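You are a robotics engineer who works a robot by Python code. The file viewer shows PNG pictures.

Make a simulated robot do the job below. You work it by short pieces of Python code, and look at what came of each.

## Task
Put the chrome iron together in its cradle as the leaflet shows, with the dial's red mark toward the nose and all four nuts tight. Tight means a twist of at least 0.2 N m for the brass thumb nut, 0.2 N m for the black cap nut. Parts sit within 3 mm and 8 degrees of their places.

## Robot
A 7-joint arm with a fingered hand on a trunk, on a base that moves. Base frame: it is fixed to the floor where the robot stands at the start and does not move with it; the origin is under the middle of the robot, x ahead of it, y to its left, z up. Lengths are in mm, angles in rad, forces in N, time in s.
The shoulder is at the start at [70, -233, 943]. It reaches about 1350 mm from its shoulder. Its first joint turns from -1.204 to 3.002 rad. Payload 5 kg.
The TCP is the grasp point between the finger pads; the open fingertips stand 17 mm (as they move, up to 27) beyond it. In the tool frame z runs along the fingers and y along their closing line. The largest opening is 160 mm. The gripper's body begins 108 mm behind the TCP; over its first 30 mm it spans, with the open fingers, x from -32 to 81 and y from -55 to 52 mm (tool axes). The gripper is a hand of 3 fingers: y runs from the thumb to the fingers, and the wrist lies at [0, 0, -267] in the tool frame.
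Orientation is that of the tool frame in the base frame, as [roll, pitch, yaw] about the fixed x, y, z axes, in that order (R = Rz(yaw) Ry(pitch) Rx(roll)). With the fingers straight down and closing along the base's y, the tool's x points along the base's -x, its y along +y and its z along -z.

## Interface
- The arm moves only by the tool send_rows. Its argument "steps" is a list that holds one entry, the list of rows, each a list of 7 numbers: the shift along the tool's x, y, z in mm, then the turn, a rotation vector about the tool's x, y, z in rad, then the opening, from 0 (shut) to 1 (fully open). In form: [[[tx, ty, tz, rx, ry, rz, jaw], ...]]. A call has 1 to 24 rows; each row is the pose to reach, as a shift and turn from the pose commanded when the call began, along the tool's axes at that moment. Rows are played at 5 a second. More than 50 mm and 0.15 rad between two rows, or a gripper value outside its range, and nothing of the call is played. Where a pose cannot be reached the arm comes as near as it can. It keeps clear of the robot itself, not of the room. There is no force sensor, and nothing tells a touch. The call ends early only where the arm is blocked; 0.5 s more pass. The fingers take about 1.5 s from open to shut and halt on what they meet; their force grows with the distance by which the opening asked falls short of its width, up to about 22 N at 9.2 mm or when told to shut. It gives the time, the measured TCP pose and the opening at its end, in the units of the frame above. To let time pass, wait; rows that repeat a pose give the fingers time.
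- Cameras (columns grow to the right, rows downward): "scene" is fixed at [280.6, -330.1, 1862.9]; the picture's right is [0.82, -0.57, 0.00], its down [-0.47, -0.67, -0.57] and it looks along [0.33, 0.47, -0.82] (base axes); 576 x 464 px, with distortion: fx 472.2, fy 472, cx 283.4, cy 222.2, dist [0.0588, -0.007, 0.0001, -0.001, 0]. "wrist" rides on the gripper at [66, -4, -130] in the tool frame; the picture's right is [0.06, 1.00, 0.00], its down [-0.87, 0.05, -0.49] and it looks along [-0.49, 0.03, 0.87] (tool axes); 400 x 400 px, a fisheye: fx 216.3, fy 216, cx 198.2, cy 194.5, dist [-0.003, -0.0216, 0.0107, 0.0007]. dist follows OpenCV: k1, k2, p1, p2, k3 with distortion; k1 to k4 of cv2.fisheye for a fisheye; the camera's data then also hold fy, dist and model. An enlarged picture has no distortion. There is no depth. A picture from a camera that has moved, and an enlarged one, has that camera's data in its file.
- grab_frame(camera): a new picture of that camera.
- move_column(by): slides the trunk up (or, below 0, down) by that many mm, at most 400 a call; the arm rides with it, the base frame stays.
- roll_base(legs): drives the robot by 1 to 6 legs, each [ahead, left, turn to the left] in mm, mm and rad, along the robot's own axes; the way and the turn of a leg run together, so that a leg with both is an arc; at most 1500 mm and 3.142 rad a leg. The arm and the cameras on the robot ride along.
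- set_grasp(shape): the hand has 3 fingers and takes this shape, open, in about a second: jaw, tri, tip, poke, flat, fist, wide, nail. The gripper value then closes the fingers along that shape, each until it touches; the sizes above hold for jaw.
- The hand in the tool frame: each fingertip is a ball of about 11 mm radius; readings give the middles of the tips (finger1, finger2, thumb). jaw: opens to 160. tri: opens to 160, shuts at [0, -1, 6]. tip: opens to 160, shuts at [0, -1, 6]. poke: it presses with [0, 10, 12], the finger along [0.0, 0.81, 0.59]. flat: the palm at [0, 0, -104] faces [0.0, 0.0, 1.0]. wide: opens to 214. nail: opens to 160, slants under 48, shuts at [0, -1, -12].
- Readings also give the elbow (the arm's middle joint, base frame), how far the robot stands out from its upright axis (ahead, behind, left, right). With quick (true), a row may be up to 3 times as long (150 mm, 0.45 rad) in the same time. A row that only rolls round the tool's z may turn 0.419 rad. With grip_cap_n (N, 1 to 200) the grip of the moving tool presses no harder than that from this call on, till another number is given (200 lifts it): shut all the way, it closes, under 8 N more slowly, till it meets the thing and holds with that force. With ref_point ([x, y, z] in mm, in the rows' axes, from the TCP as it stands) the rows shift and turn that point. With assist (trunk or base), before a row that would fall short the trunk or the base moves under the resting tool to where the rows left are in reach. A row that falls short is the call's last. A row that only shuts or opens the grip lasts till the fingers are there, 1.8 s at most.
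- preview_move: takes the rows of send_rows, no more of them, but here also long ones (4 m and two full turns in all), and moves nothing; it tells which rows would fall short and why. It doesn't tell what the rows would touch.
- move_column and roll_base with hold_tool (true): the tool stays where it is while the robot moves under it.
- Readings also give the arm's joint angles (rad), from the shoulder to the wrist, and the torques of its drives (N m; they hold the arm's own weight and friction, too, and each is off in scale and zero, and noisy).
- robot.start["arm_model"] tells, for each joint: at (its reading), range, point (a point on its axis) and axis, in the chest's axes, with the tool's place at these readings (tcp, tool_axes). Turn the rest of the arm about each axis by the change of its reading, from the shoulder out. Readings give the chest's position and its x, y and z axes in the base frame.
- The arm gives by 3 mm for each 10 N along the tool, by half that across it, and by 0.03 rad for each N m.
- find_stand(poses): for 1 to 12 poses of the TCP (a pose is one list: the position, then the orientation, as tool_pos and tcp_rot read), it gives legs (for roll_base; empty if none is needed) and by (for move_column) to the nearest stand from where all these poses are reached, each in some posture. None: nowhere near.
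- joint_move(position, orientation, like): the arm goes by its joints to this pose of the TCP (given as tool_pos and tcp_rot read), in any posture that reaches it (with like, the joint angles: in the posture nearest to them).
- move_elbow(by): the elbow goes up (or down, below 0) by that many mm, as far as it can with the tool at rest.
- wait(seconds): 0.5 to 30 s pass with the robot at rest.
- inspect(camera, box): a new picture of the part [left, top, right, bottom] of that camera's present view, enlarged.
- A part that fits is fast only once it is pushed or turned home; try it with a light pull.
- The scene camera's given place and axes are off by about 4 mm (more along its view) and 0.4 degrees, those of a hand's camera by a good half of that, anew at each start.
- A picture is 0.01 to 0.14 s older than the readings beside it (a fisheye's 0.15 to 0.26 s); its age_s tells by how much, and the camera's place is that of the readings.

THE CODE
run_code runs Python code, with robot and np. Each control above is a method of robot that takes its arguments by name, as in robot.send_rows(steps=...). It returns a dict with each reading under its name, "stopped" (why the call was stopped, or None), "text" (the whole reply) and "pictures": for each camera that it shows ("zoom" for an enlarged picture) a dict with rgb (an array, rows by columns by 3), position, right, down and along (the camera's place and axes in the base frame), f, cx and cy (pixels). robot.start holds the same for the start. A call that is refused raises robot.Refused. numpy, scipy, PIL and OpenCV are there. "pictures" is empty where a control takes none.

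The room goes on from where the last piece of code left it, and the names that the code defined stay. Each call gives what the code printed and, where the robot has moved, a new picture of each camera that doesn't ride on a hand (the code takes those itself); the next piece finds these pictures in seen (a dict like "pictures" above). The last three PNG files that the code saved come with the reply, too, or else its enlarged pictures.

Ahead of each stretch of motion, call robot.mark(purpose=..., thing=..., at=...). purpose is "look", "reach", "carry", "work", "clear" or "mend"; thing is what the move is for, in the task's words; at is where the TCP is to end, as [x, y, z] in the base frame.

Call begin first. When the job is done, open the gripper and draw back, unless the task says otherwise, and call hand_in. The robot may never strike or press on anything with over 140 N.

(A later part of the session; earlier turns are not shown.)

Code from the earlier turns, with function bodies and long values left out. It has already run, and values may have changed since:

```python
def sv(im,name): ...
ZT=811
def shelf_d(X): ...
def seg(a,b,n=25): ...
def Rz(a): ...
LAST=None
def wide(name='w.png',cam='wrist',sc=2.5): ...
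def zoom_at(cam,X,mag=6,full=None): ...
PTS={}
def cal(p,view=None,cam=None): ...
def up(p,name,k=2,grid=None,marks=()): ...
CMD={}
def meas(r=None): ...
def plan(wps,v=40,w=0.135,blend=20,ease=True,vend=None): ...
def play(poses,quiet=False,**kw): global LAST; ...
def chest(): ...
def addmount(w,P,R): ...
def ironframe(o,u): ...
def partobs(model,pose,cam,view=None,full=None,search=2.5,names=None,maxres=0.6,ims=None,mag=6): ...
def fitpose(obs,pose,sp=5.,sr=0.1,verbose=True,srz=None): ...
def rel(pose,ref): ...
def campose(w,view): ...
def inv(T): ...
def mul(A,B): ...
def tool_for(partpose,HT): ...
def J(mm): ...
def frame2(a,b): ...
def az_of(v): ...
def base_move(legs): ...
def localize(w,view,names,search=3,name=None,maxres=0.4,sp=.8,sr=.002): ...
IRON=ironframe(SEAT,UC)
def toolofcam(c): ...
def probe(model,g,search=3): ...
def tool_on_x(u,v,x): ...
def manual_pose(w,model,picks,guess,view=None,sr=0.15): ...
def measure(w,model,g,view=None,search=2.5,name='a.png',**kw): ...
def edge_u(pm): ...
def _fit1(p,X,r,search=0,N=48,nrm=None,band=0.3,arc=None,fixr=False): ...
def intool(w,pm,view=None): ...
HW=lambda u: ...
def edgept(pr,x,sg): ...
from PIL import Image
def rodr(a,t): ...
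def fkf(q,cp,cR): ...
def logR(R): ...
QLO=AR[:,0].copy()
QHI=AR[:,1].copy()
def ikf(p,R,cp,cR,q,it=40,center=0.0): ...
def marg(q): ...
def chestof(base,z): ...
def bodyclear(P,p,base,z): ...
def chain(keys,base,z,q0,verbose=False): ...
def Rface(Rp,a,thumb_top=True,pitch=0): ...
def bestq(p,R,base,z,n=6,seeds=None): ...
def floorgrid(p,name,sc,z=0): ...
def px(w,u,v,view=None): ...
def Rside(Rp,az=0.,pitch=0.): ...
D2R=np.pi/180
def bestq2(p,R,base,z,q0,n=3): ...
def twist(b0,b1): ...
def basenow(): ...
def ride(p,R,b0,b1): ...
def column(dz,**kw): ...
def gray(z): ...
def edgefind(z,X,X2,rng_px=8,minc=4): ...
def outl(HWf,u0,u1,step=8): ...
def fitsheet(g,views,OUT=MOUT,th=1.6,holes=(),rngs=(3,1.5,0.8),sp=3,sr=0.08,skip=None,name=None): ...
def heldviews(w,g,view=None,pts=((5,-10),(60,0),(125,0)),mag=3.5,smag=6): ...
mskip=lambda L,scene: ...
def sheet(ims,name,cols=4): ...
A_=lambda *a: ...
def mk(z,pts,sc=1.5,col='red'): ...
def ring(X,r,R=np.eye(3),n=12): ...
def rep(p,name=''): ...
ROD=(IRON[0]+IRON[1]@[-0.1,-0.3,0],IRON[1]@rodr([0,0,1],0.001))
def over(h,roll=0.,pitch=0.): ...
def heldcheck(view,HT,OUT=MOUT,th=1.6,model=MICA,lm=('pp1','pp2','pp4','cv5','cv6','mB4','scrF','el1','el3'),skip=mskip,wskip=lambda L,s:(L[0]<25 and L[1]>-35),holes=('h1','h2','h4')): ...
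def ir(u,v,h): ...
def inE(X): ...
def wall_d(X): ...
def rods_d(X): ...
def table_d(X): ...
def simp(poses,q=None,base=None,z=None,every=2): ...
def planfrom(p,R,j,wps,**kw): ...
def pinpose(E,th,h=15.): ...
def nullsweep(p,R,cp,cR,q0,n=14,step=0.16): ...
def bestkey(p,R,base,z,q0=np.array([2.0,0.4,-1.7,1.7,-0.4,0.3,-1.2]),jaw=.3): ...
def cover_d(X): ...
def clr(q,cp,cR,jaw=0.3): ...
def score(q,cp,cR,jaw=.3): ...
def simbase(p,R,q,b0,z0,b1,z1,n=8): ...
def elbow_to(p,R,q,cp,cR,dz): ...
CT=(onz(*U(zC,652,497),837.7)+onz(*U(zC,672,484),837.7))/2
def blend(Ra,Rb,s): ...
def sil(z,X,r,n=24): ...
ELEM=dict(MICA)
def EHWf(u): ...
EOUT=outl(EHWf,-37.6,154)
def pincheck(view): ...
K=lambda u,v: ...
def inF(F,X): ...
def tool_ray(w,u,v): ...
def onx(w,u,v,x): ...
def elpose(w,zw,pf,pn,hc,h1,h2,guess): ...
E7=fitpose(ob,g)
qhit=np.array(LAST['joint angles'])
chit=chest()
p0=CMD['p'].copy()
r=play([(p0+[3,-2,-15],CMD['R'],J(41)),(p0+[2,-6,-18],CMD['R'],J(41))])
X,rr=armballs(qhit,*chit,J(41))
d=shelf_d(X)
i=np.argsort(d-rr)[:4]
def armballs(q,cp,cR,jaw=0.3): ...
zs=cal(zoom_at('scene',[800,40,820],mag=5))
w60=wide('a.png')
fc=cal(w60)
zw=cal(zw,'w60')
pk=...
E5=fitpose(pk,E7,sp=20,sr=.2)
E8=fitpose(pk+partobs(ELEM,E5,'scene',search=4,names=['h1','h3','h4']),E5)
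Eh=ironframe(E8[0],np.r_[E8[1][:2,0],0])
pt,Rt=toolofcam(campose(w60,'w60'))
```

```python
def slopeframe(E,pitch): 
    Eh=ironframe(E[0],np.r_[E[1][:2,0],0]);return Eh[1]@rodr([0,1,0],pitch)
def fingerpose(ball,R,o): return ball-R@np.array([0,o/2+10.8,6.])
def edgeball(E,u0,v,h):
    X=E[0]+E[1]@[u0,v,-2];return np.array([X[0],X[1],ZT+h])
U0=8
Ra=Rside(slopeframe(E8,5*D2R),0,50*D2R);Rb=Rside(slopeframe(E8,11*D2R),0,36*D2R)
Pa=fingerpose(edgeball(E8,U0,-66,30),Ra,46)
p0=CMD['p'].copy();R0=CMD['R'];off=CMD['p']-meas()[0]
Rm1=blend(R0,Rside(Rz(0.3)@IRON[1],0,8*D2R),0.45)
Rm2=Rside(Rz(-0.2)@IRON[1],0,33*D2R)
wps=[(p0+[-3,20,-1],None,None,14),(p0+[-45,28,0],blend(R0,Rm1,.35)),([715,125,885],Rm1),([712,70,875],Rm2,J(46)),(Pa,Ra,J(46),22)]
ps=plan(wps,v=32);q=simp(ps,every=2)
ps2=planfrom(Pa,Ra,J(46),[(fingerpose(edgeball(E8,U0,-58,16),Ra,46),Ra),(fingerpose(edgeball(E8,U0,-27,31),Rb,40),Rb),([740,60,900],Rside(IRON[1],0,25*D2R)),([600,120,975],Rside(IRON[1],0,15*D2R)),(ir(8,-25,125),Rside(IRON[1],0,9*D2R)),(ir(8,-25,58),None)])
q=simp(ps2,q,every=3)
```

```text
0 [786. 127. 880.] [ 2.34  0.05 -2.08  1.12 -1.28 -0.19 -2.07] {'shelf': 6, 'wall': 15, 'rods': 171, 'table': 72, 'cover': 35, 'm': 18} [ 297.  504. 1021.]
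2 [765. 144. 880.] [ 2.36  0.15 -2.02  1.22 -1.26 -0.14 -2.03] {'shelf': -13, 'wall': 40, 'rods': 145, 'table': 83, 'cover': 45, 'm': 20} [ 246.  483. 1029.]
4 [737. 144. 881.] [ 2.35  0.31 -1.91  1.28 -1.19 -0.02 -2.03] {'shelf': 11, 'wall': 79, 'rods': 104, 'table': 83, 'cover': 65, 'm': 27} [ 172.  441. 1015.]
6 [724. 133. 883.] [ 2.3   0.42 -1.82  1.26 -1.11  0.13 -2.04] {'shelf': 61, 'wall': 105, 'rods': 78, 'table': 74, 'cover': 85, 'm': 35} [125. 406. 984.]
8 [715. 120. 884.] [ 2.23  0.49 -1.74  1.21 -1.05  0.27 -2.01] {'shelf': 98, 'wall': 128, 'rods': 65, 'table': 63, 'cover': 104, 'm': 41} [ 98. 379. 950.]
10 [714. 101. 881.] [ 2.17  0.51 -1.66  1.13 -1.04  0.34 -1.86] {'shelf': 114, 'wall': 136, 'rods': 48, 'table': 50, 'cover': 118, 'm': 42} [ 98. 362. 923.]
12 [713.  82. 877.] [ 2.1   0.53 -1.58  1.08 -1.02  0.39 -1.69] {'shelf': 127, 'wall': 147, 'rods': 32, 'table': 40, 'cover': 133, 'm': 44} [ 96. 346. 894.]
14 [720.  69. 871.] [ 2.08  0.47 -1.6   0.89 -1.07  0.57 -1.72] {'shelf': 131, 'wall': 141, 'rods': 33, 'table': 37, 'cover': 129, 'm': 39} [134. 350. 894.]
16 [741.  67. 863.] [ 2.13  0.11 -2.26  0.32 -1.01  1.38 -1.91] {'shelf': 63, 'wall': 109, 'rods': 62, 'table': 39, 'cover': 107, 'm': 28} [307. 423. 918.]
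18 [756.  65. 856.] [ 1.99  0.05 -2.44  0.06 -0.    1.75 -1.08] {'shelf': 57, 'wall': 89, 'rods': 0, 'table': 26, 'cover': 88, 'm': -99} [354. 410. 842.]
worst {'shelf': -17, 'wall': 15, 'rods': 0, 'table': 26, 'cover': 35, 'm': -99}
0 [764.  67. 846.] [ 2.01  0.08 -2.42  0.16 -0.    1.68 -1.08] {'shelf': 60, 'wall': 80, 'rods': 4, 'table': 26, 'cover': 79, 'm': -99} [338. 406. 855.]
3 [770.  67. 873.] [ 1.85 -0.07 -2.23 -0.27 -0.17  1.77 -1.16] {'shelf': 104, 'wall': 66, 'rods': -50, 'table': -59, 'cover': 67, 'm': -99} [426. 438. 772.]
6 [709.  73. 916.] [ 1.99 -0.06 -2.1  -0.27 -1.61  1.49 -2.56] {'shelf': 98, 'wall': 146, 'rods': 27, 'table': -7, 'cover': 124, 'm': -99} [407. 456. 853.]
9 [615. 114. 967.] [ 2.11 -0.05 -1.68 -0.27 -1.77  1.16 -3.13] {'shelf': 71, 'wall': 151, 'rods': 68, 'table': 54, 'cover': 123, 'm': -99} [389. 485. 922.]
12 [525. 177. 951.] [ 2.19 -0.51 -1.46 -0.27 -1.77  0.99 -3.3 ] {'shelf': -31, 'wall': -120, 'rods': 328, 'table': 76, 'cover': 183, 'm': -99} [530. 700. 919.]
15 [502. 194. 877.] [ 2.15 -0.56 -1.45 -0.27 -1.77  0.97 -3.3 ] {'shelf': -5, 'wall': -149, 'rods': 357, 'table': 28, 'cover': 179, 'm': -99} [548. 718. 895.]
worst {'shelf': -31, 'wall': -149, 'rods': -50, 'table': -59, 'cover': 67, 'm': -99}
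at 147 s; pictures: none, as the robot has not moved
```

```python
import inspect as _insp
names=[k for k,v in globals().items() if callable(v) and not k.startswith('_') and getattr(v,'__module__',None) in (None,'__main__',__name__) ]
print(len(names))
out=[]
for k in names:
    try:
        out.append(k+str(_insp.signature(globals()[k])))
    except Exception as e: pass
s='; '.join(out)
print(len(s)); print(s[:5800])
```

```text
145
14013
sv(im, name); zoom(cam, box, name); ray(p, u, v); onz(p, u, v, z); tri(*obs); proj(p, X); S(u, v); W(u, v); Rrpy(rpy); toolray(p, u, v, P=array([ 267.3,  400.1, 1259.5]), R=array([[-1., -0., -0.],
       [-0.,  1., -0.],
       [ 0., -0., -1.]])); onx(w, u, v, x); fk(q, cp, cR=array([[1., 0., 0.],
       [0., 1., 0.],
       [0., 0., 1.]])); shelf_d(X); seg(a, b, n=25); clear(q, cp, cR=array([[1., 0., 0.],
       [0., 1., 0.],
       [0., 0., 1.]])); ik(p, R, cp, q0, w=0.5, extra=None); Rdown(yaw); lean(R, az, th); rpy(R); Rz(a); ik2(p, R, cp, cR, q0, w=0.5, extra=None); family(p, R, base, dz, q3s=(-2.5, -2.2, -1.9, -1.6, -1.3, -1.0), seed=None); best_post(p, R, base, dzs=(0, -150, -300), verbose=False); show(r); wide(name='w.png', cam='wrist', sc=2.5); projN(p, X); samp(p, X, sig=0.7); fitcircle(p, X, r, search=3.0, N=48, nrm=None, band=0.3, arc=None, fixr=False, K=6); zoom_at(cam, X, mag=6, full=None); crop(p, uv, half, rings=(), size=200, pts=(), label=None); sheet(ims, name, cols=4); camdir(p, uv); observe(view, cam, names, full=None, search=4, name=None, mag=6, maxres=0.36, store=True); applyc(pos, R, c); bundle(verbose=True, skip=(), last=4); cal(p, view=None, cam=None); up(p, name, k=2, grid=None, marks=()); U(p, u, v, k=2); A_(*a); vheight(p, u, v, xy); edgescan(p, X0, D, lo, hi, n=121); handpic(p); ring3(c, r, p); meas(r=None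); sync(r=None); plan(wps, v=40, w=0.135, blend=20, ease=True, vend=None); torows(poses, p0=None, R0=None); play(poses, quiet=False, **kw); go(wps, v=40, w=0.135, quiet=False, **kw); pv(poses); simpath(poses, dz=0, every=3); chest(); here(p, R, q3s=(-2.5, -2.3, -2.1, -1.9, -1.7, -1.5, -1.3), dz=0, seed=None); jpath(q1, n=9); update_sole(); jposes(q1, n, jaw=None, q0=None); addmount(w, P, R); mount(); toolfrom(w, view); ironframe(o, u); partobs(model, pose, cam, view=None, full=None, search=2.5, names=None, maxres=0.6, ims=None, mag=6); fitpose(obs, pose, sp=5.0, sr=0.1, verbose=True, srz=None); rel(pose, ref); campose(w, view); inv(T); mul(A, B); tool_for(partpose, HT); delta(actual, target, rot=True); upz(T, h); localize(w, view, names, search=3, name=None, maxres=0.4, sp=0.8, sr=0.002); tipfit(z, X, axis, ims=None, r=10.5, span=1.2); J(mm); frame2(a, b); az_of(v); scan(base, dz, keys, q3s=(-2.4, -2.2, -2.0, -1.8, -1.6)); base_move(legs); outline(pose, us, w0s, view, full, cam='wrist'); correct_tool(pt, Rt, p, R); toolofcam(c); sheetcheck(model, pose, name=None, search=3); pinhole(w, f=700, size=1100, view=None); probe(model, g, search=3); tool_on_x(u, v, x); manual_pose(w, model, picks, guess, view=None, sr=0.15); measure(w, model, g, view=None, search=2.5, name='a.png', **kw); edge_u(pm); intool(w, pm, view=None); HW(u); edgept(pr, x, sg); rodr(a, t); fkf(q, cp, cR); logR(R); ikf(p, R, cp, cR, q, it=40, center=0.0); marg(q); chestof(base, z); bodyclear(P, p, base, z); chain(keys, base, z, q0, verbose=False); Rface(Rp, a, thumb_top=True, pitch=0); bestq(p, R, base, z, n=6, seeds=None); floorgrid(p, name, sc, z=0); px(w, u, v, view=None); Rside(Rp, az=0.0, pitch=0.0); bestq2(p, R, base, z, q0, n=3); twist(b0, b1); basenow(); ride(p, R, b0, b1); simp(poses, q=None, base=None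, z=None, every=2); column(dz, **kw); gray(z); edgefind(z, X, X2, rng_px=8, minc=4); outl(HWf, u0, u1, step=8); fitsheet(g, views, OUT=[(array([-12.  ,  45.52,   0.  ]), array([1.  , 0.07, 0.  ]), array([-0.07,  1.  ,  0.  ])), (array([-12.  , -45.52,   0.  ]), array([ 1.  , -0.07,  0.  ]), array([-0.07, -1.  ,  0.  ])), (array([-4.  , 46.01,  0.  ]), array([1.  , 0.06, 0.  ]), array([-0.06,  1.  ,  0.  ])), (array([ -4.  , -46.01,   0.  ]), array([ 1.  , -0.06,  0.  ]), array([-0.06, -1.  ,  0.  ])), (array([ 4.  , 46.49,  0.  ]), array([1.  , 0.06, 0.  ]), array([-0.06,  1.  ,  0.  ])), (array([  4.  , -46.49,   0.  ]), array([ 1.  , -0.06,  0.  ]), array([-0.06, -1.  ,  0.  ])), (array([12.  , 46.78,  0.  ]), array([1.  , 0.03, 0.  ]), array([-0.03,  1.  ,  0.  ])), (array([ 12.  , -46.78,   0.  ]), array([ 1.  , -0.03,  0.  ]), array([-0.03, -1.  ,  0.  ])), (array([20.  , 47.05,  0.  ]), array([1.  , 0.01, 0.  ]), array([-0.01,  1.  ,  0.  ])), (array([ 20.  , -47.05,   0.  ]), array([ 1.  , -0.01,  0.  ]), array([-0.01, -1.  ,  0.  ])), (array([28.  , 46.96,  0.  ]), array([ 1.  , -0.01,  0.  ]), array([0.01, 1.  , 0.  ])), (array([ 28.  , -46.96,   0.  ]), array([1.  , 0.01, 0.  ]), array([ 0.01, -1.  ,  0.  ])), (array([36.  , 46.87,  0.  ]), array([ 1.  , -0.01,  0.  ]), array([0.01, 1.  , 0.  ])), (array([ 36.  , -46.87,   0.  ]), array([1.  , 0.01, 0.  ]), array([ 0.01, -1.  ,  0.  ])), (array([44.  , 46.55,  0.  ]), array([ 1.  , -0.05,  0.  ]), array([0.05, 1.  , 0.  ])), (array([ 44.  , -46.55,   0.  ]), array([1.  , 0.05, 0.  ]), array([ 0.05, -1.  ,  0.  ])), (array([52.  , 45.77,  0.  ]), array([ 1.  , -0.11,  0.  ]), array([0.11, 1.  , 0.  ])), (array([ 52.  , -45.77,   0.  ]), array([1.  , 0.11, 0.  ]), array([ 0.11, -1.  ,  0.  ])), (array([60.  , 44.86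,  0.  ]), array([ 1.  , -0.11,  0.  ]), array([0.11, 1.  , 0.  ])), (array([ 60.  , -44.86,   0.  ]), array([1.  , 0.11, 0.  ]), array([ 0.11, -1.  ,  0.  ])), (array([68.  , 43.28,  0.  ]), array([ 1.  , -0.21,  0.  ]), array([0.21, 1.  , 0.  ])), (array([ 68.  , -43.28,   0.  ]), array([1.  , 0.21, 0.  ]), array([ 0.21, -1.  ,  0.  ])), (array([76.  , 41.59,  0.  ]), array([ 1.  , -0.21,  0.  ]), array([0.21, 1.  , 0.  ])), (array([ 76.  , -41.59,   0.  ]), array([1.  , 0.21, 0.  ]), array([ 0.21, -1.  ,  0.  ])), (array([84.  , 39.37,  0.  ]), array([ 1.  , -0.35,  0.  ]), array([0.35, 1.  , 0.  ])), (array([ 84.  , -39.37,   0.  ]), array([1.  , 0.35, 0.  ]), array([ 0.35, -1.  ,  0.  ])), (array([92. , 36.6,  0. ]), array([ 1.  , -0.35,  0.  ]), array([0.35, 1.  , 0.  ])), (array([ 92. , -36.6,   0. ]), array([1.  , 0.
at 147 s; pictures: none, as the robot has not moved
```

```python
def sig(k):
    f=globals()[k]; ps=_insp.signature(f).parameters
    o=[]
    for n,p in ps.items():
        if p.default is _insp._empty: o.append(n)
        else:
            r=repr(p.default); o.append(n+'='+(r if len(r)<18 else '..'))
    return k+'('+','.join(o)+')'
i=names.index('fitsheet')
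print('; '.join(sig(k) for k in names[i:]))
print({k:globals()[k] for k in ['ZT','ROD'] })
print(E8); print(ELEM); print(CMD)
s_=robot.grab_frame(camera='scene')['pictures']['scene']; sv(s_['rgb'],'s.png')
w_=wide('w.png')
```

```text
fitsheet(g,views,OUT=..,th=1.6,holes=(),rngs=(3, 1.5, 0.8),sp=3,sr=0.08,skip=None,name=None); heldviews(w,g,view=None,pts=..,mag=3.5,smag=6); mskip(L,scene); over(h,roll=0.0,pitch=0.0); mk(z,pts,sc=1.5,col='red'); ring(X,r,R=..,n=12); rep(p,name=''); heldcheck(view,HT,OUT=..,th=1.6,model=..,lm=..,skip=..,wskip=..,holes=..); ir(u,v,h); inE(X); wall_d(X); rods_d(X); table_d(X); armballs(q,cp,cR,jaw=0.3); clr(q,cp,cR,jaw=0.3); planfrom(p,R,j,wps,kw); pinpose(E,th,h=15.0); nullsweep(p,R,cp,cR,q0,n=14,step=0.16); score(q,cp,cR,jaw=0.3); bestkey(p,R,base,z,q0=..,jaw=0.3); cover_d(X); simbase(p,R,q,b0,z0,b1,z1,n=8); elbow_to(p,R,q,cp,cR,dz); blend(Ra,Rb,s); sil(z,X,r,n=24); EHWf(u); pincheck(view); K(u,v); inF(F,X); tool_ray(w,u,v); elpose(w,zw,pf,pn,hc,h1,h2,guess); slopeframe(E,pitch); fingerpose(ball,R,o); edgeball(E,u0,v,h)
{'ZT': np.float64(799.6171651802508), 'ROD': (array([526.56, 202.92, 819.45]), array([[ 0.05,  1.  ,  0.  ],
       [-1.  ,  0.05,  0.  ],
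       [ 0.  ,  0.  ,  1.  ]]))}
(array([794.11,  85.7 , 834.48]), array([[ 0.31,  0.95, -0.09],
       [-0.93,  0.28, -0.25],
       [-0.21,  0.16,  0.96]]))
{'h1': ([0, 0, 0], 3.75), 'h2': ([30, 28, 0], 3.75), 'h3': ([30, -28, 0], 3.75), 'h4': ([106, 0, 0], 3.75)}
{'jaw': 0.25625, 'p': array([786.96, 120.11, 880.19]), 'R': array([[ 0.36, -0.91,  0.19],
       [-0.37, -0.33, -0.87],
       [ 0.86,  0.24, -0.45]])}
at 147 s; pictures: s.png, w.png
```

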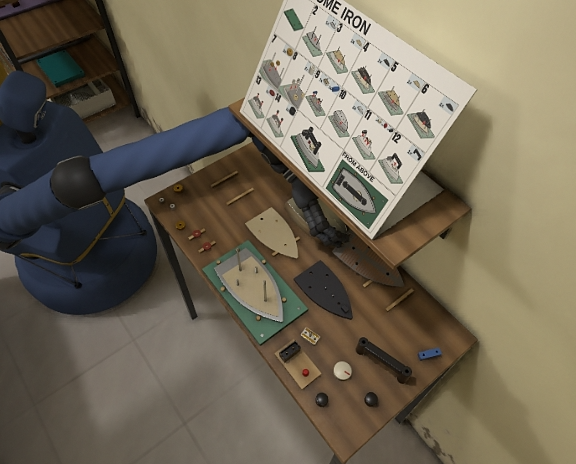

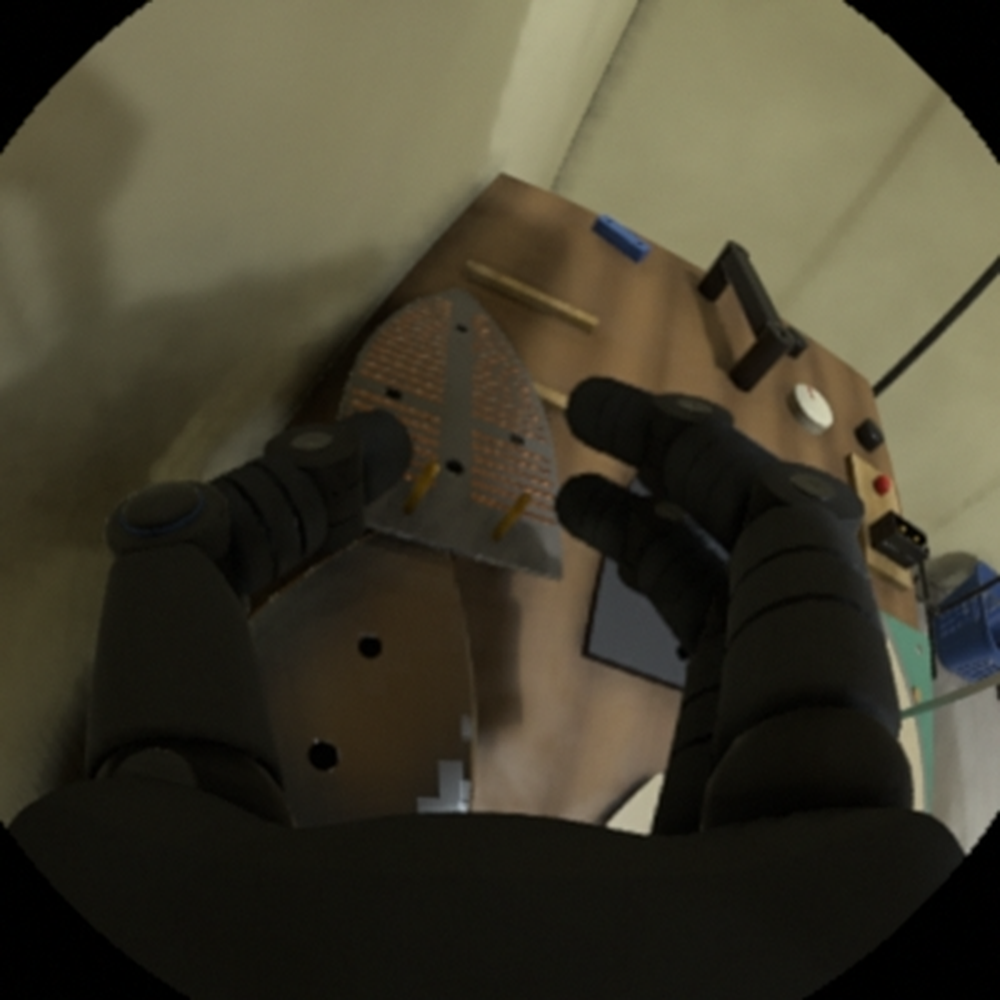

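```python
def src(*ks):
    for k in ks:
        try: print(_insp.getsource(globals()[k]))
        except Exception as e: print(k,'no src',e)
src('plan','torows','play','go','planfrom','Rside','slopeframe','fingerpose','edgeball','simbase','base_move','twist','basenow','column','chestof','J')
```

```text
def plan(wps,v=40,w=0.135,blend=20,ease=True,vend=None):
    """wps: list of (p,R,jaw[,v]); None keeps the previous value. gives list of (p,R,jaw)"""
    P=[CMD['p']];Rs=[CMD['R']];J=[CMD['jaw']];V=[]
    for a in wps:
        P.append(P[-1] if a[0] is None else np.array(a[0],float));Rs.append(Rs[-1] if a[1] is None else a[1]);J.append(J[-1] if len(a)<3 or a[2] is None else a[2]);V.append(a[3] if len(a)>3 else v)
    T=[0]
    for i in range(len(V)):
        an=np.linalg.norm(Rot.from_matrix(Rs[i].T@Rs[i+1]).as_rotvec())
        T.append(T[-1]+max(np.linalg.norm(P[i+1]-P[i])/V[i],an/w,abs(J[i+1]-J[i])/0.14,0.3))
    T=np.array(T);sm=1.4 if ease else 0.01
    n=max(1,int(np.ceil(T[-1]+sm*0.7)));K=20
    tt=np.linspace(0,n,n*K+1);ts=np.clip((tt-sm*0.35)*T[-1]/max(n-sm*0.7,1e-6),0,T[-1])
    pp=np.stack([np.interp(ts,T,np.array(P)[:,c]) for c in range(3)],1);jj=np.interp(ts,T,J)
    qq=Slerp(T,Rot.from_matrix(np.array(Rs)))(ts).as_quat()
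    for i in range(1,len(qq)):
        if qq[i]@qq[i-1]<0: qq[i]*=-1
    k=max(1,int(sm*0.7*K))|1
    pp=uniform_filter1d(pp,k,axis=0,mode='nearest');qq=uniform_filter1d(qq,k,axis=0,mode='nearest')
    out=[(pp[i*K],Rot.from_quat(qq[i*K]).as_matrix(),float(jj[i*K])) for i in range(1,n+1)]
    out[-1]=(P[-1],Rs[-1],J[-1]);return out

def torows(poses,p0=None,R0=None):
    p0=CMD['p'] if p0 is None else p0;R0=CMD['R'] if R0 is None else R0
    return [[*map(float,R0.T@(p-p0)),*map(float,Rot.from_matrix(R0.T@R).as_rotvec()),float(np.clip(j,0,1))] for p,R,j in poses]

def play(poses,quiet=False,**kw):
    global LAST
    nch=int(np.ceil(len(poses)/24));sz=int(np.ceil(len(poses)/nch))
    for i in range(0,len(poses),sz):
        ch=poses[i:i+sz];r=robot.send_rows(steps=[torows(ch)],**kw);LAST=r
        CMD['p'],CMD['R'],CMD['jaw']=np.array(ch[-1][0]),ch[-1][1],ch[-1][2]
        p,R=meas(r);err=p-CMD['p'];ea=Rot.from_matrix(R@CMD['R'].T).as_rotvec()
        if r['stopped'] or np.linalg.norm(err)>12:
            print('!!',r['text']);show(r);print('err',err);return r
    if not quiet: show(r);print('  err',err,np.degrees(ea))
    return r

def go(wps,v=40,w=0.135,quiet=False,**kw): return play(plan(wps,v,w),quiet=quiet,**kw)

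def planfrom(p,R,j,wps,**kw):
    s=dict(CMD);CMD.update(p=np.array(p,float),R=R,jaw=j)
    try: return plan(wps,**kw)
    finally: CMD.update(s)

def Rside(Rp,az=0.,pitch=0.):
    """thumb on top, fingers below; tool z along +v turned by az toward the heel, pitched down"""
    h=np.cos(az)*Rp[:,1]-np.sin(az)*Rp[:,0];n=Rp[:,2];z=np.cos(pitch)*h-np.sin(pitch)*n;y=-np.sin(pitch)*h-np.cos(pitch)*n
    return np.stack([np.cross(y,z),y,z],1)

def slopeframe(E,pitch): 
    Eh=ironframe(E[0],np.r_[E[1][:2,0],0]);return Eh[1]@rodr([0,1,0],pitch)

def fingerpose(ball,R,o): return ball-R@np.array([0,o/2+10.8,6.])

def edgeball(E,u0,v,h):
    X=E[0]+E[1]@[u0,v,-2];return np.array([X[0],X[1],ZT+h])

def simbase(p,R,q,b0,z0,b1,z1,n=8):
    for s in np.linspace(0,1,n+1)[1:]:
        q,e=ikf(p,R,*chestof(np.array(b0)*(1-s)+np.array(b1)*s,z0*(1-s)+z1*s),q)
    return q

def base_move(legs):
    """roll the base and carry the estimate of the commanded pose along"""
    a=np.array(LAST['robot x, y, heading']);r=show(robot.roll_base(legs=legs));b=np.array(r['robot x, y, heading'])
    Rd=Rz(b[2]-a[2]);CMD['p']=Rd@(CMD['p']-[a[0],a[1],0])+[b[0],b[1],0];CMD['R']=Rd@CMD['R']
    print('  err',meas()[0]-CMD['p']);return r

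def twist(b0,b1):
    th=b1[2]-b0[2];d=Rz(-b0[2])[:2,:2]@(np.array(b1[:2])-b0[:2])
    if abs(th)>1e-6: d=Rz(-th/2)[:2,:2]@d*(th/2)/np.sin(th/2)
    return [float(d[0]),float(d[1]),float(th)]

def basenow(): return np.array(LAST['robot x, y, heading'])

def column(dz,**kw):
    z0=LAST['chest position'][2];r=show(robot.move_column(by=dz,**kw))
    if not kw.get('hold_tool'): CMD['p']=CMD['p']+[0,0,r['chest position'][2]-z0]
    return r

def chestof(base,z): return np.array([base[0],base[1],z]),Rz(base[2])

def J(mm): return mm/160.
at 147 s; pictures: none, as the robot has not moved
```

```python
print('pp',{k:PTS[k].round(1) for k in PTS if k.startswith('pp')})
b=basenow();z=LAST['chest position'][2];qn=np.array(LAST['joint angles']);print(b,z,qn)
print(QLO,QHI)
SF=slopeframe(E8,D2R*12) if not callable(D2R) else None
print(SF)
for az in (0,-10,-18,-26,-34):
    for pit,v,h in ((50,-58,15),(36,-27,30)):
        R=Rside(SF,az*D2R,pit*D2R);ball=edgeball(E8,8,v,h);p=fingerpose(ball,R,40)
        s,q=bestkey(p,R,b,z,q0=qn)
        print(az,pit,p.round(),'z',R[:,2],s,q,None if q is None else clr(q,*chestof(b,z)))
```

```text
pp {'pp1': array([671.8, 100.4, 807.6]), 'pp2': array([701.2,  72. , 807.6]), 'pp3': array([645.4,  69.2, 807.7]), 'pp4': array([677.1,  -5. , 807.6])}
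[ 215.5  1038.5    -0.98] 642.6 [ 2.34  0.05 -2.09  1.08 -1.27 -0.19 -2.09]
[-1.15 -0.26 -2.57  0.03 -1.47 -2.01 -3.  ] [2.97 2.57 2.57 2.51 1.47 2.01 3.  ]
[[ 0.31  0.95  0.07]
 [-0.93  0.32 -0.2 ]
 [-0.21  0.    0.98]]
0 50 [762.  64. 838.] z [ 0.56  0.35 -0.75] -99 None None
0 36 [786.  70. 857.] z [ 0.73  0.37 -0.57] -99 None None
-10 50 [763.  61. 838.] z [ 0.58  0.25 -0.77] -99 None None
-10 36 [786.  68. 857.] z [ 0.76  0.24 -0.6 ] 31 [ 2.08  0.19 -2.21  0.45 -0.36  1.35 -1.2 ] {'shelf': 90, 'wall': 71, 'rods': 31, 'table': 22, 'cover': 79}
-18 50 [763.  58. 837.] z [ 0.59  0.16 -0.79] 12.513867435844299 [ 2.09  0.1  -2.52  0.33 -0.1   1.52 -0.85] {'shelf': 53, 'wall': 74, 'rods': 20, 'table': 25, 'cover': 82}
-18 36 [786.  66. 857.] z [ 0.77  0.13 -0.63] 39 [ 2.15  0.24 -2.2   0.62 -0.45  1.16 -1.16] {'shelf': 86, 'wall': 71, 'rods': 51, 'table': 24, 'cover': 76}
-26 50 [763.  55. 837.] z [ 0.58  0.07 -0.81] 12.679152480085946 [ 2.15  0.09 -2.52  0.43 -0.42  1.4  -1.02] {'shelf': 48, 'wall': 74, 'rods': 38, 'table': 27, 'cover': 84}
-26 36 [786.  64. 856.] z [ 0.76  0.02 -0.65] 41 [ 2.17  0.26 -2.12  0.69 -0.65  0.98 -1.22] {'shelf': 80, 'wall': 71, 'rods': 62, 'table': 26, 'cover': 73}
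-34 50 [762.  53. 836.] z [ 0.57 -0.01 -0.82] 14.380087605692264 [ 2.18  0.08 -2.5   0.47 -0.62  1.3  -1.08] {'shelf': 36, 'wall': 75, 'rods': 53, 'table': 29, 'cover': 86}
-34 36 [786.  62. 856.] z [ 0.74 -0.09 -0.67] 43 [ 2.23  0.27 -2.19  0.81 -0.59  0.86 -1.03] {'shelf': 71, 'wall': 71, 'rods': 67, 'table': 28, 'cover': 64}
at 147 s; pictures: none, as the robot has not moved
```

```python
az=-14
Ra=Rside(SF,az*D2R,50*D2R);pa_=fingerpose(edgeball(E8,8,-58,15),Ra,40)
Rb=Rside(SF,az*D2R,36*D2R);pb_=fingerpose(edgeball(E8,8,-27,30),Rb,40)
# held transform guess: element flat between the pads
Eh=(edgeball(E8,0,0,0)*[1,1,0]+[0,0,ZT+44],SF)
pcl=fingerpose(edgeball(E8,8,-27,30),Rb,0)
HTg=mul(inv((pcl,Rb)),Eh);print(HTg)
T1=tool_for(over(115),HTg);T2=tool_for(over(55),HTg);print(T1[0],T2[0],T1[1][:,2])
res=[]
for bx,by in ((215,1038),(200,960),(200,900),(190,840),(230,900)):
  for hd in (-0.8,-0.98,-1.2):
    for zc in (642,740):
        s=[bestkey(p,R,[bx,by,hd],zc,q0=qn)[0] for p,R in ((pa_,Ra),(pb_,Rb),T1,T2)]
        print(bx,by,hd,zc,np.round(s))
```

```text
(array([-15.82, -12.93,  17.81]), array([[ 0.97, -0.24,  0.  ],
       [-0.14, -0.57, -0.81],
       [ 0.2 ,  0.78, -0.59]]))
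[501.92 191.62 934.46] [501.92 191.62 874.46] [ 0.79 -0.16 -0.59]
215 1038 -0.8 642 [11. 38. 39. 30.]
215 1038 -0.8 740 [26. 38. 49. 30.]
215 1038 -0.98 642 [-99.  38.  53.  30.]
215 1038 -0.98 740 [25. 38. 65. 30.]
215 1038 -1.2 642 [-99. -99.  68.  30.]
215 1038 -1.2 740 [-99.  29.  79.  30.]
200 960 -0.8 642 [31. 38. 39. 30.]
200 960 -0.8 740 [39. 38. 47. 30.]
200 960 -0.98 642 [32. 38. 51. 30.]
200 960 -0.98 740 [39. 38. 62. 30.]
200 960 -1.2 642 [13. 34. 65. 30.]
200 960 -1.2 740 [28. 38. 76. 30.]
200 900 -0.8 642 [39. 38. 37. 30.]
200 900 -0.8 740 [39. 38. 44. 30.]
200 900 -0.98 642 [39. 38. 50. 30.]
200 900 -0.98 740 [39. 38. 58. 30.]
200 900 -1.2 642 [30. 38. 61. 30.]
200 900 -1.2 740 [36. 38. 71. 30.]
190 840 -0.8 642 [39. 38. 37. 30.]
190 840 -0.8 740 [39. 38. 43. 30.]
190 840 -0.98 642 [39. 38. 50. 30.]
190 840 -0.98 740 [39. 38. 52. 30.]
190 840 -1.2 642 [34. 38. 59. 30.]
190 840 -1.2 740 [39. 38. 62. 30.]
230 900 -0.8 642 [39. 38. 34. 30.]
230 900 -0.8 740 [39. 38. 41. 30.]
230 900 -0.98 642 [39. 38. 48. 30.]
230 900 -0.98 740 [39. 38. 56. 30.]
230 900 -1.2 642 [36. 38. 60. 30.]
230 900 -1.2 740 [39. 38. 68. 30.]
at 147 s; pictures: none, as the robot has not moved
```

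```python
R0_=CMD['R'];p0_=CMD['p']
def pitch_of(R): return np.degrees(np.arcsin(-R[2,2]))
def repitch(R,d):
    z=R[:,2];a=np.cross([0,0,1.],z);a/=np.linalg.norm(a);return rodr(a,d*D2R)@R
print(pitch_of(R0_),pitch_of(repitch(R0_,-8)))
W1=(p0_+[-4,26,3],repitch(R0_,-8),None)
Rm_=blend(repitch(R0_,-10),Rside(SF,az*D2R,22*D2R),0.5)
W2=(A_(735,195,895),Rm_,None)
W3=(A_(690,215,905),Rside(SF,az*D2R,42*D2R),J(45))
ps=plan([W1,W2,W3],v=35);print(len(ps))
q1=simp(ps,every=1)
b1=[200,905,-0.98];print(twist(b,b1))
for s in np.linspace(0,1,4):
    bb=b*(1-s)+np.array(b1)*s;print(clr(q1,*chestof(bb,z)))
```

```text
26.90283282404296 18.90283282404297
15
0 [785. 133. 882.] [ 2.36  0.06 -2.1   1.18 -1.27 -0.27 -2.02] {'shelf': 24, 'wall': 16, 'rods': 168, 'table': 70, 'cover': 32, 'm': 19} [ 291.  506. 1026.]
1 [780. 149. 884.] [ 2.38  0.09 -2.08  1.26 -1.27 -0.31 -1.94] {'shelf': 35, 'wall': 21, 'rods': 159, 'table': 74, 'cover': 36, 'm': 19} [ 274.  504. 1034.]
2 [773. 157. 886.] [ 2.38  0.14 -2.03  1.27 -1.26 -0.23 -1.92] {'shelf': 11, 'wall': 30, 'rods': 150, 'table': 87, 'cover': 48, 'm': 20} [ 250.  491. 1034.]
3 [766. 164. 887.] [ 2.37  0.19 -1.97  1.28 -1.25 -0.16 -1.89] {'shelf': -11, 'wall': 40, 'rods': 141, 'table': 87, 'cover': 61, 'm': 21} [ 226.  477. 1032.]
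4 [759. 171. 889.] [ 2.36  0.24 -1.92  1.29 -1.24 -0.1  -1.86] {'shelf': -19, 'wall': 51, 'rods': 132, 'table': 86, 'cover': 73, 'm': 22} [ 203.  463. 1027.]
5 [752. 178. 891.] [ 2.35  0.29 -1.87  1.3  -1.22 -0.03 -1.83] {'shelf': -1, 'wall': 62, 'rods': 124, 'table': 84, 'cover': 84, 'm': 24} [ 180.  448. 1020.]
6 [745. 185. 893.] [ 2.34  0.34 -1.81  1.3  -1.21  0.04 -1.8 ] {'shelf': 23, 'wall': 74, 'rods': 116, 'table': 82, 'cover': 90, 'm': 25} [ 159.  433. 1010.]
7 [738. 192. 894.] [ 2.31  0.39 -1.76  1.31 -1.19  0.1  -1.76] {'shelf': 35, 'wall': 86, 'rods': 104, 'table': 80, 'cover': 94, 'm': 27} [137. 418. 997.]
8 [731. 197. 896.] [ 2.29  0.42 -1.72  1.29 -1.19  0.19 -1.73] {'shelf': 46, 'wall': 97, 'rods': 93, 'table': 79, 'cover': 99, 'm': 27} [126. 408. 986.]
9 [723. 200. 898.] [ 2.27  0.43 -1.69  1.23 -1.22  0.3  -1.72] {'shelf': 56, 'wall': 107, 'rods': 85, 'table': 81, 'cover': 106, 'm': 24} [124. 401. 978.]
10 [716. 203. 899.] [ 2.25  0.44 -1.66  1.18 -1.24  0.41 -1.71] {'shelf': 64, 'wall': 117, 'rods': 76, 'table': 82, 'cover': 112, 'm': 22} [123. 395. 970.]
11 [709. 207. 901.] [ 2.23  0.44 -1.63  1.12 -1.26  0.51 -1.7 ] {'shelf': 71, 'wall': 127, 'rods': 68, 'table': 84, 'cover': 119, 'm': 20} [124. 389. 961.]
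12 [701. 210. 903.] [ 2.21  0.45 -1.6   1.06 -1.29  0.61 -1.69] {'shelf': 80, 'wall': 137, 'rods': 60, 'table': 84, 'cover': 126, 'm': 17} [125. 382. 952.]
13 [694. 213. 904.] [ 2.19  0.45 -1.58  1.01 -1.32  0.71 -1.67] {'shelf': 89, 'wall': 146, 'rods': 51, 'table': 82, 'cover': 133, 'm': 14} [127. 376. 941.]
14 [690. 215. 905.] [ 2.17  0.45 -1.57  0.99 -1.33  0.76 -1.67] {'shelf': 92, 'wall': 151, 'rods': 47, 'table': 80, 'cover': 135, 'm': 13} [128. 373. 936.]
worst {'shelf': -19, 'wall': 16, 'rods': 47, 'table': 70, 'cover': 32, 'm': 13}
[102.19392335638781, -87.28633074105673, -0.0010000000000000009]
{'shelf': 89, 'wall': 155, 'rods': 47, 'table': 84, 'cover': 141}
{'shelf': 91, 'wall': 163, 'rods': 50, 'table': 84, 'cover': 152}
{'shelf': 94, 'wall': 170, 'rods': 33, 'table': 84, 'cover': 170}
{'shelf': 98, 'wall': 178, 'rods': 33, 'table': 84, 'cover': 180}
at 147 s; pictures: none, as the robot has not moved
```

```python
def trace(ps,q=None,base=None,z=None):
    q=np.array(LAST['joint angles']) if q is None else q
    cp,cR=chest() if base is None else chestof(base,z)
    for i,(p,R,j) in enumerate(ps):
        q,e=ikf(p,R,cp,cR,q,it=25);P=fkf(q,cp,cR)[2];c=clr(q,cp,cR,j)
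        print(i,p.round(),'pit',round(pitch_of(R)),'j5',P[4].round(),'wr',P[5].round(),list(c.values()),int(100*marg(q).min()),round(e,1))
    return q
W1=(p0_+[-4,28,2],repitch(R0_,-10),None)
Rm_=blend(R0_,Rside(SF,az*D2R,22*D2R),0.3);Rm_=repitch(Rm_,12-pitch_of(Rm_))
W2=(A_(755,195,885),Rm_,None)
Rn_=blend(R0_,Rside(SF,az*D2R,22*D2R),0.6);Rn_=repitch(Rn_,18-pitch_of(Rn_))
W2b=(A_(725,210,895),Rn_,None)
W3=(A_(695,215,905),Rside(SF,az*D2R,42*D2R),J(45))
ps=plan([W1,W2,W2b,W3],v=35);print(len(ps))
q1=trace(ps)
```

```text
20
0 [785. 131. 881.] pit 23 j5 [ 712.  442. 1044.] wr [733. 370. 986.] [23, 16, 169, 70, 32] 20 0.0
1 [782. 149. 882.] pit 17 j5 [ 702.  467. 1021.] wr [723. 397. 962.] [55, 19, 161, 67, 29] 20 0.0
2 [776. 160. 883.] pit 17 j5 [ 669.  469. 1021.] wr [696. 402. 960.] [56, 28, 152, 74, 36] 25 0.0
3 [770. 170. 883.] pit 16 j5 [ 635.  467. 1020.] wr [670. 405. 958.] [58, 39, 143, 70, 43] 31 0.0
4 [764. 180. 884.] pit 15 j5 [ 601.  463. 1016.] wr [644. 408. 953.] [69, 50, 136, 62, 50] 38 0.0
5 [758. 190. 885.] pit 13 j5 [ 569.  459. 1008.] wr [619. 409. 945.] [88, 62, 128, 54, 56] 45 0.0
6 [753. 196. 886.] pit 13 j5 [ 540.  447. 1008.] wr [597. 404. 947.] [103, 74, 117, 49, 61] 52 0.0
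7 [748. 198. 887.] pit 16 j5 [ 513.  429. 1016.] wr [577. 390. 959.] [115, 85, 105, 47, 64] 57 0.0
8 [743. 201. 889.] pit 17 j5 [ 488.  410. 1021.] wr [557. 374. 968.] [120, 96, 93, 45, 67] 62 0.0
9 [739. 203. 890.] pit 18 j5 [ 464.  390. 1023.] wr [538. 357. 975.] [122, 108, 82, 43, 69] 65 0.0
10 [734. 205. 892.] pit 19 j5 [ 442.  369. 1021.] wr [520. 339. 978.] [127, 120, 72, 41, 71] 68 0.0
11 [729. 208. 894.] pit 19 j5 [ 422.  348. 1017.] wr [503. 320. 979.] [135, 131, 59, 39, 73] 71 0.0
12 [725. 210. 895.] pit 19 j5 [ 406.  329. 1015.] wr [490. 301. 981.] [139, 141, 44, 38, 76] 74 0.0
13 [720. 211. 897.] pit 24 j5 [ 406.  317. 1037.] wr [ 487.  285. 1003.] [129, 144, 42, 44, 84] 73 0.0
14 [716. 212. 898.] pit 28 j5 [ 409.  304. 1061.] wr [ 488.  266. 1025.] [118, 145, 45, 52, 92] 69 0.0
15 [711. 212. 900.] pit 33 j5 [ 415.  289. 1083.] wr [ 490.  246. 1045.] [109, 146, 44, 59, 101] 63 0.0
16 [706. 213. 901.] pit 37 j5 [ 424.  272. 1103.] wr [ 494.  224. 1062.] [102, 146, 44, 67, 110] 57 0.0
17 [702. 214. 903.] pit 40 j5 [ 436.  254. 1120.] wr [ 499.  200. 1075.] [96, 146, 47, 74, 119] 50 0.0
18 [697. 215. 904.] pit 43 j5 [ 451.  235. 1134.] wr [ 506.  176. 1086.] [92, 146, 50, 78, 127] 42 0.0
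19 [695. 215. 905.] pit 44 j5 [ 460.  225. 1141.] wr [ 509.  164. 1090.] [90, 146, 51, 80, 131] 38 0.0
at 147 s; pictures: none, as the robot has not moved
```

```python
robot.mark(purpose='reach',thing='heating element',at=[680,82,905])
ps=plan([W1,W2,W2b,W3],v=40,w=0.145)
r=play(ps)
print(clr(np.array(LAST['joint angles']),*chest()))
if not r['stopped']:
    base_move([twist(basenow(),[200,905,-0.98])])
w61=wide('w.png')
```

```text
t 152.1 pos [694.9, 210.0, 904.0] rot [-2.353, 0.199, -1.512] open 43.5 stopped None
  q [ 2.27  0.46 -1.8   1.05 -1.09  0.89 -1.5 ] elbow [108.5, 397.6, 970.8] base [215.5, 1038.6, -0.977] chest z 641.0 shelf: 203.0 160.0 131.0
  err [-0.1 -5.  -1. ] [-0.23 -0.14 -0.76]
{'shelf': 89, 'wall': 148, 'rods': 51, 'table': 82, 'cover': 134}
t 153.7 pos [679.0, 75.2, 903.9] rot [-2.353, 0.198, -1.517] open 43.5 stopped None
  q [ 2.27  0.46 -1.8   1.05 -1.09  0.89 -1.5 ] elbow [94.6, 263.7, 968.9] base [201.0, 904.4, -0.983] chest z 640.0 shelf: 226.0 182.0 148.0
  err [ 3.45 -2.74 -1.1 ]
at 154 s; pictures: scene, w.png
```

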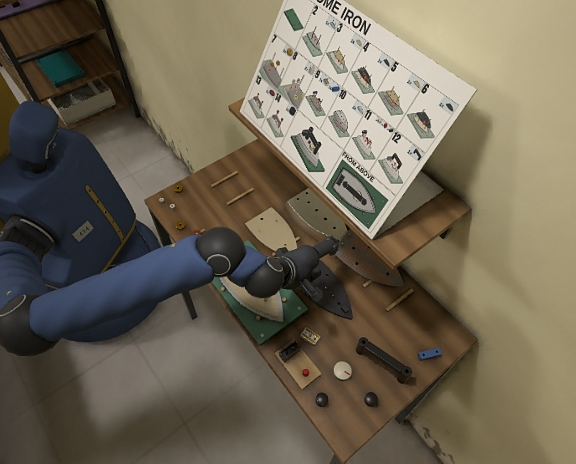

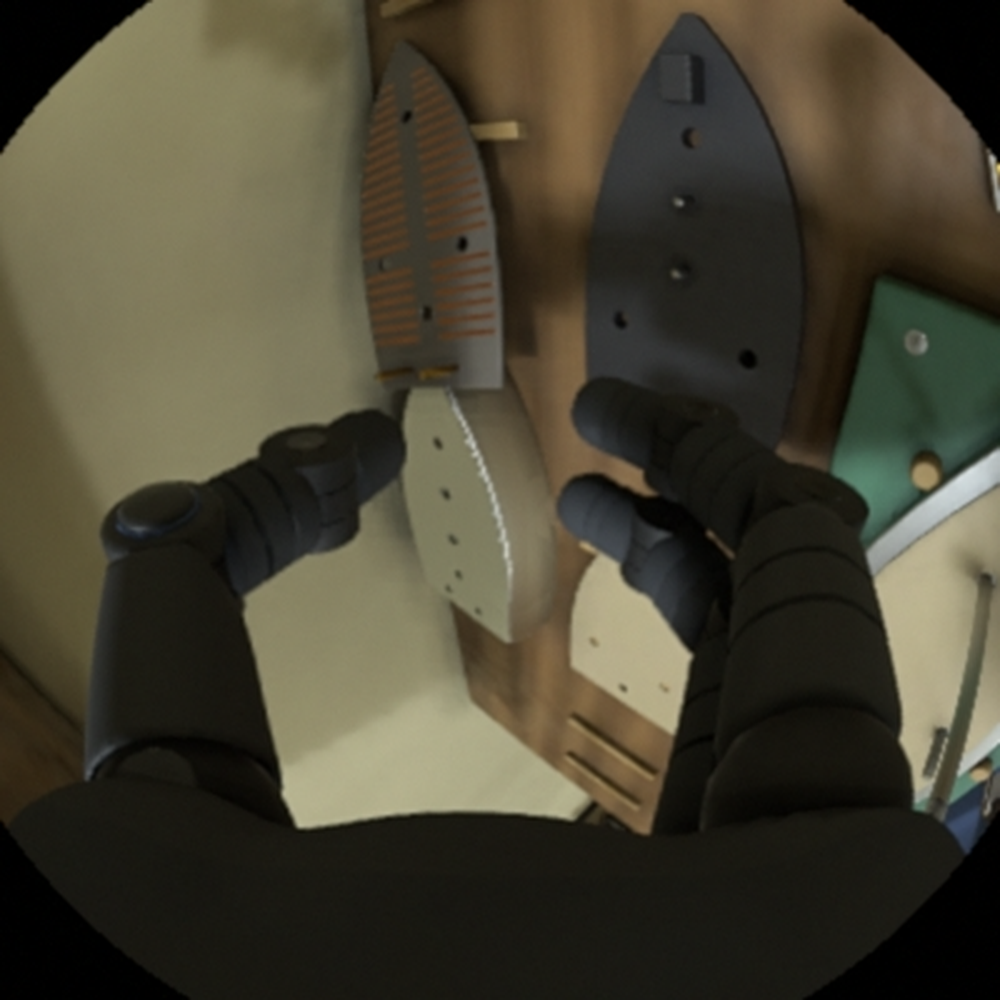

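```python
addmount(w61,*meas())
localize(w61,'v61',['pp1','pp2','pp3','pp4','cv4','cv5','cv6','scrF','mB1','mB2','mB3'],search=5,maxres=.6,sp=3,sr=.005,name='b.png')
Tt=toolofcam(campose(w61,'v61'));print('true tool',Tt[0],'meas',meas()[0],'cmd',CMD['p'],np.degrees(logR(Tt[1]@CMD['R'].T)))
ims=[];ob=partobs(ELEM,E8,'wrist','v61',w61,search=4,ims=ims);ob+=partobs(ELEM,E8,'scene',search=3,ims=ims,mag=10)
E9=fitpose(ob,E8,sp=2,sr=.03);print(E9,rel(E9,E8))
fc=cal(w61,'v61');zE=cal(zoom_at('wrist',E9[0]+E9[1]@[10,-20,0],mag=4,full=fc),'v61')
sheet([mk(zE,[E9[0]+E9[1]@L for L,T,N in EOUT],sc=2)],'a.png',1);sheet(ims,'c.png',8)
```

```text
loc v61 ['pp2', 'pp3', 'pp4', 'cv5', 'scrF', 'mB1', 'mB2', 'mB3'] res [0.6 0.2 0.2 0.5 0.2 0.1 0.1 0.4] world corr [0.44 3.33 2.7 ] [-0.21 -0.09 -0.03] sd [0.32 0.25 0.13]
true tool [677.49  78.62 905.81] meas [679.   75.2 903.9] cmd [675.55  77.94 905.  ] [-0.45 -0.3  -0.66]
fit n 8 res [1.8 1.  1.5 1.5 2.6 1.1 2.  2.8] sd [0.1  0.07 0.17] [0.18 0.21 0.11]
(array([793.84,  85.55, 834.43]), array([[ 0.31,  0.95, -0.08],
       [-0.93,  0.29, -0.25],
       [-0.21,  0.15,  0.97]])) (array([ 0.06, -0.31,  0.02]), array([-0.86,  0.28,  0.21]))
at 154 s; pictures: b.png, a.png, c.png
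```

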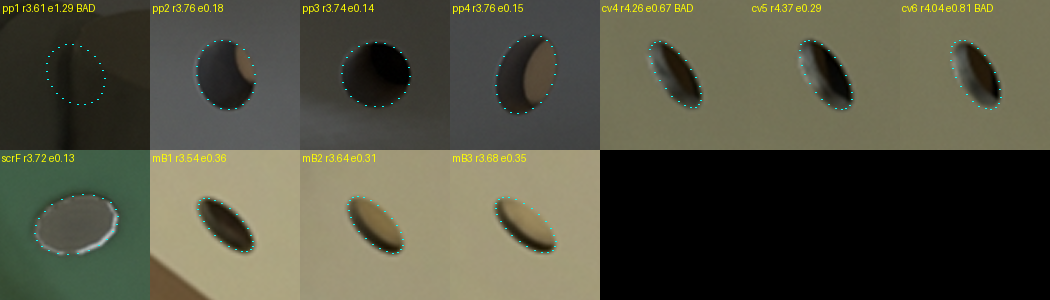

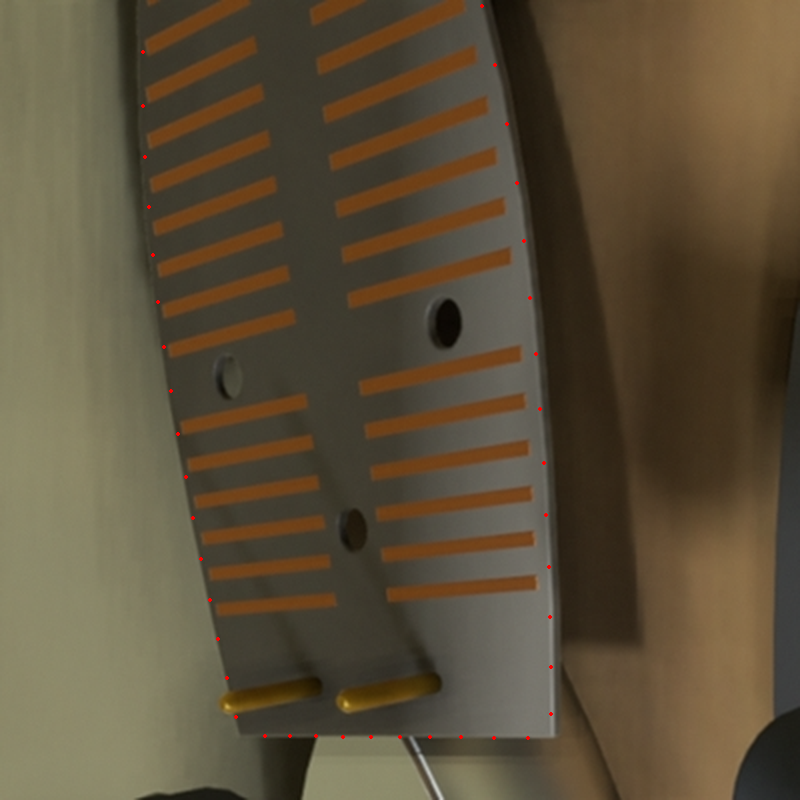

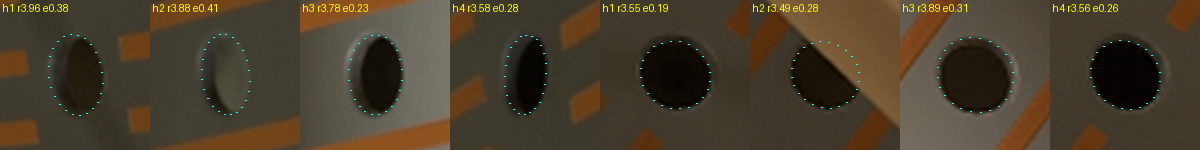

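```python
OFF=Tt[0]-CMD['p'];ROFF=Tt[1]@CMD['R'].T;print(OFF)
SF8=slopeframe(E9,8*D2R);u0=2
def fp(v,h,pit,o):
    R=Rside(SF8,az*D2R,pit*D2R);return (fingerpose(edgeball(E9,u0,v,h),R,o)-OFF,ROFF.T@R,J(o))
wA_=[fp(-64,30,50,42),fp(-58,17,50,42)+(15,)]
ps=plan(wA_,v=35);q1=trace(ps)
wB_=[fp(-52,16.3,50,42)+(8,),fp(-43,17.5,49,40)+(8,),fp(-35,23,43,32)+(8,),fp(-28,31,36,22)+(8,)]
ps2=planfrom(*ps[-1],wB_,v=10);q2=trace(ps2,q1)
R=Rside(ROD[1],az*D2R,-5*D2R)
for h in (115,55):
    p=ir(u0,-25,h);s,q=bestkey(p,R,basenow(),640,q0=qn);print(h,s,q,clr(q,*chest()))
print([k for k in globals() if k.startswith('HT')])
```

```text
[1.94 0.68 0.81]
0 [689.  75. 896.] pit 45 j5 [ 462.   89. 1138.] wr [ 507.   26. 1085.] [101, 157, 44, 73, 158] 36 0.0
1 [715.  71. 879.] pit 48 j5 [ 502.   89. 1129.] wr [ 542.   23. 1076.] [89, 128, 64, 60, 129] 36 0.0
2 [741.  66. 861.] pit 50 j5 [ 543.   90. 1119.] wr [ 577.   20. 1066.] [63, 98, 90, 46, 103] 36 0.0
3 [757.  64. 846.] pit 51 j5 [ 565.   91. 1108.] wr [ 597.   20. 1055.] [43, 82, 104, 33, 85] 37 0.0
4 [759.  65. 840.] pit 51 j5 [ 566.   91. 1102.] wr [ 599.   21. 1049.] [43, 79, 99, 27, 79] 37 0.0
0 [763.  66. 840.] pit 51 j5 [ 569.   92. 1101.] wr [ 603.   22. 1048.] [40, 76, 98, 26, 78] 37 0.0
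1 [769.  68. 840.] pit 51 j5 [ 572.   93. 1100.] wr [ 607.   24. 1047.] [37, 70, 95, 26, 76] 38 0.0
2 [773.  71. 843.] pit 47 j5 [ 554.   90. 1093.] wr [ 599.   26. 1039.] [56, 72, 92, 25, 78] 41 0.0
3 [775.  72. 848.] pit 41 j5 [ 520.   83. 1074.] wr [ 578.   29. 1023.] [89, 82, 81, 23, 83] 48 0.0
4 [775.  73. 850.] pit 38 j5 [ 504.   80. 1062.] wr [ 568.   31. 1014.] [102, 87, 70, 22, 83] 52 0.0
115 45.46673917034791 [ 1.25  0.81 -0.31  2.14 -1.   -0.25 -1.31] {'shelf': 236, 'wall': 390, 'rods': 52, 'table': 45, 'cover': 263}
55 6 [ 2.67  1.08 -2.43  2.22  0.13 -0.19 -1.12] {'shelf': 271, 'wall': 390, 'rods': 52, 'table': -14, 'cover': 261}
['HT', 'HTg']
at 154 s; pictures: none, as the robot has not moved
```

```python
robot.mark(purpose='reach',thing='heating element',at=[float(x) for x in wB_[-1][0]])
r=play(ps+[ps[-1]])
w62=wide('w.png');addmount(w62,*meas())
localize(w62,'v62',['pp2','pp3','pp4','cv4','cv5','cv6','scrF'],search=4,maxres=.6,sp=3,sr=.005,name='b.png')
Tt=toolofcam(campose(w62,'v62'));print('true-cmd',Tt[0]-CMD['p'],np.degrees(logR(Tt[1]@CMD['R'].T)))
o=LAST['opening']
for sx in (15,-15):
    X=Tt[0]+Tt[1]@[sx,o/2+10.8,6];print(inF(E9,X),X[2]-ZT)
X=Tt[0]+Tt[1]@[0,-o/2-12,5];print('thumb',inF(E9,X))
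```

```text
t 154.9 pos [759.8, 61.9, 842.0] rot [-2.485, 0.139, -1.492] open 41.6 stopped None
  q [ 2.24  0.23 -2.    0.82 -1.08  1.01 -1.62] elbow [216.0, 297.3, 974.4] base [201.7, 910.5, -0.98] chest z 641.9 shelf: 103.0 96.0 99.0
  err [ 0.51 -3.43  2.09] [-0.28  0.14 -0.61]
loc v62 ['pp3', 'pp4', 'cv6'] res [0.2 0.2 0.1] world corr [-1.95  0.73  2.36] [ 0.07 -0.08 -0.07] sd [0.45 0.76 0.2 ]
true-cmd [-2.13 -2.59  3.6 ] [-0.17 -0.06 -0.65]
[ 19.  -66.7  -3.2] 17.906687971767724
[-10.  -59.8  -6.2] 22.114052040893625
thumb [ 13.4 -10.   30.4]
at 155 s; pictures: scene, w.png, b.png
```

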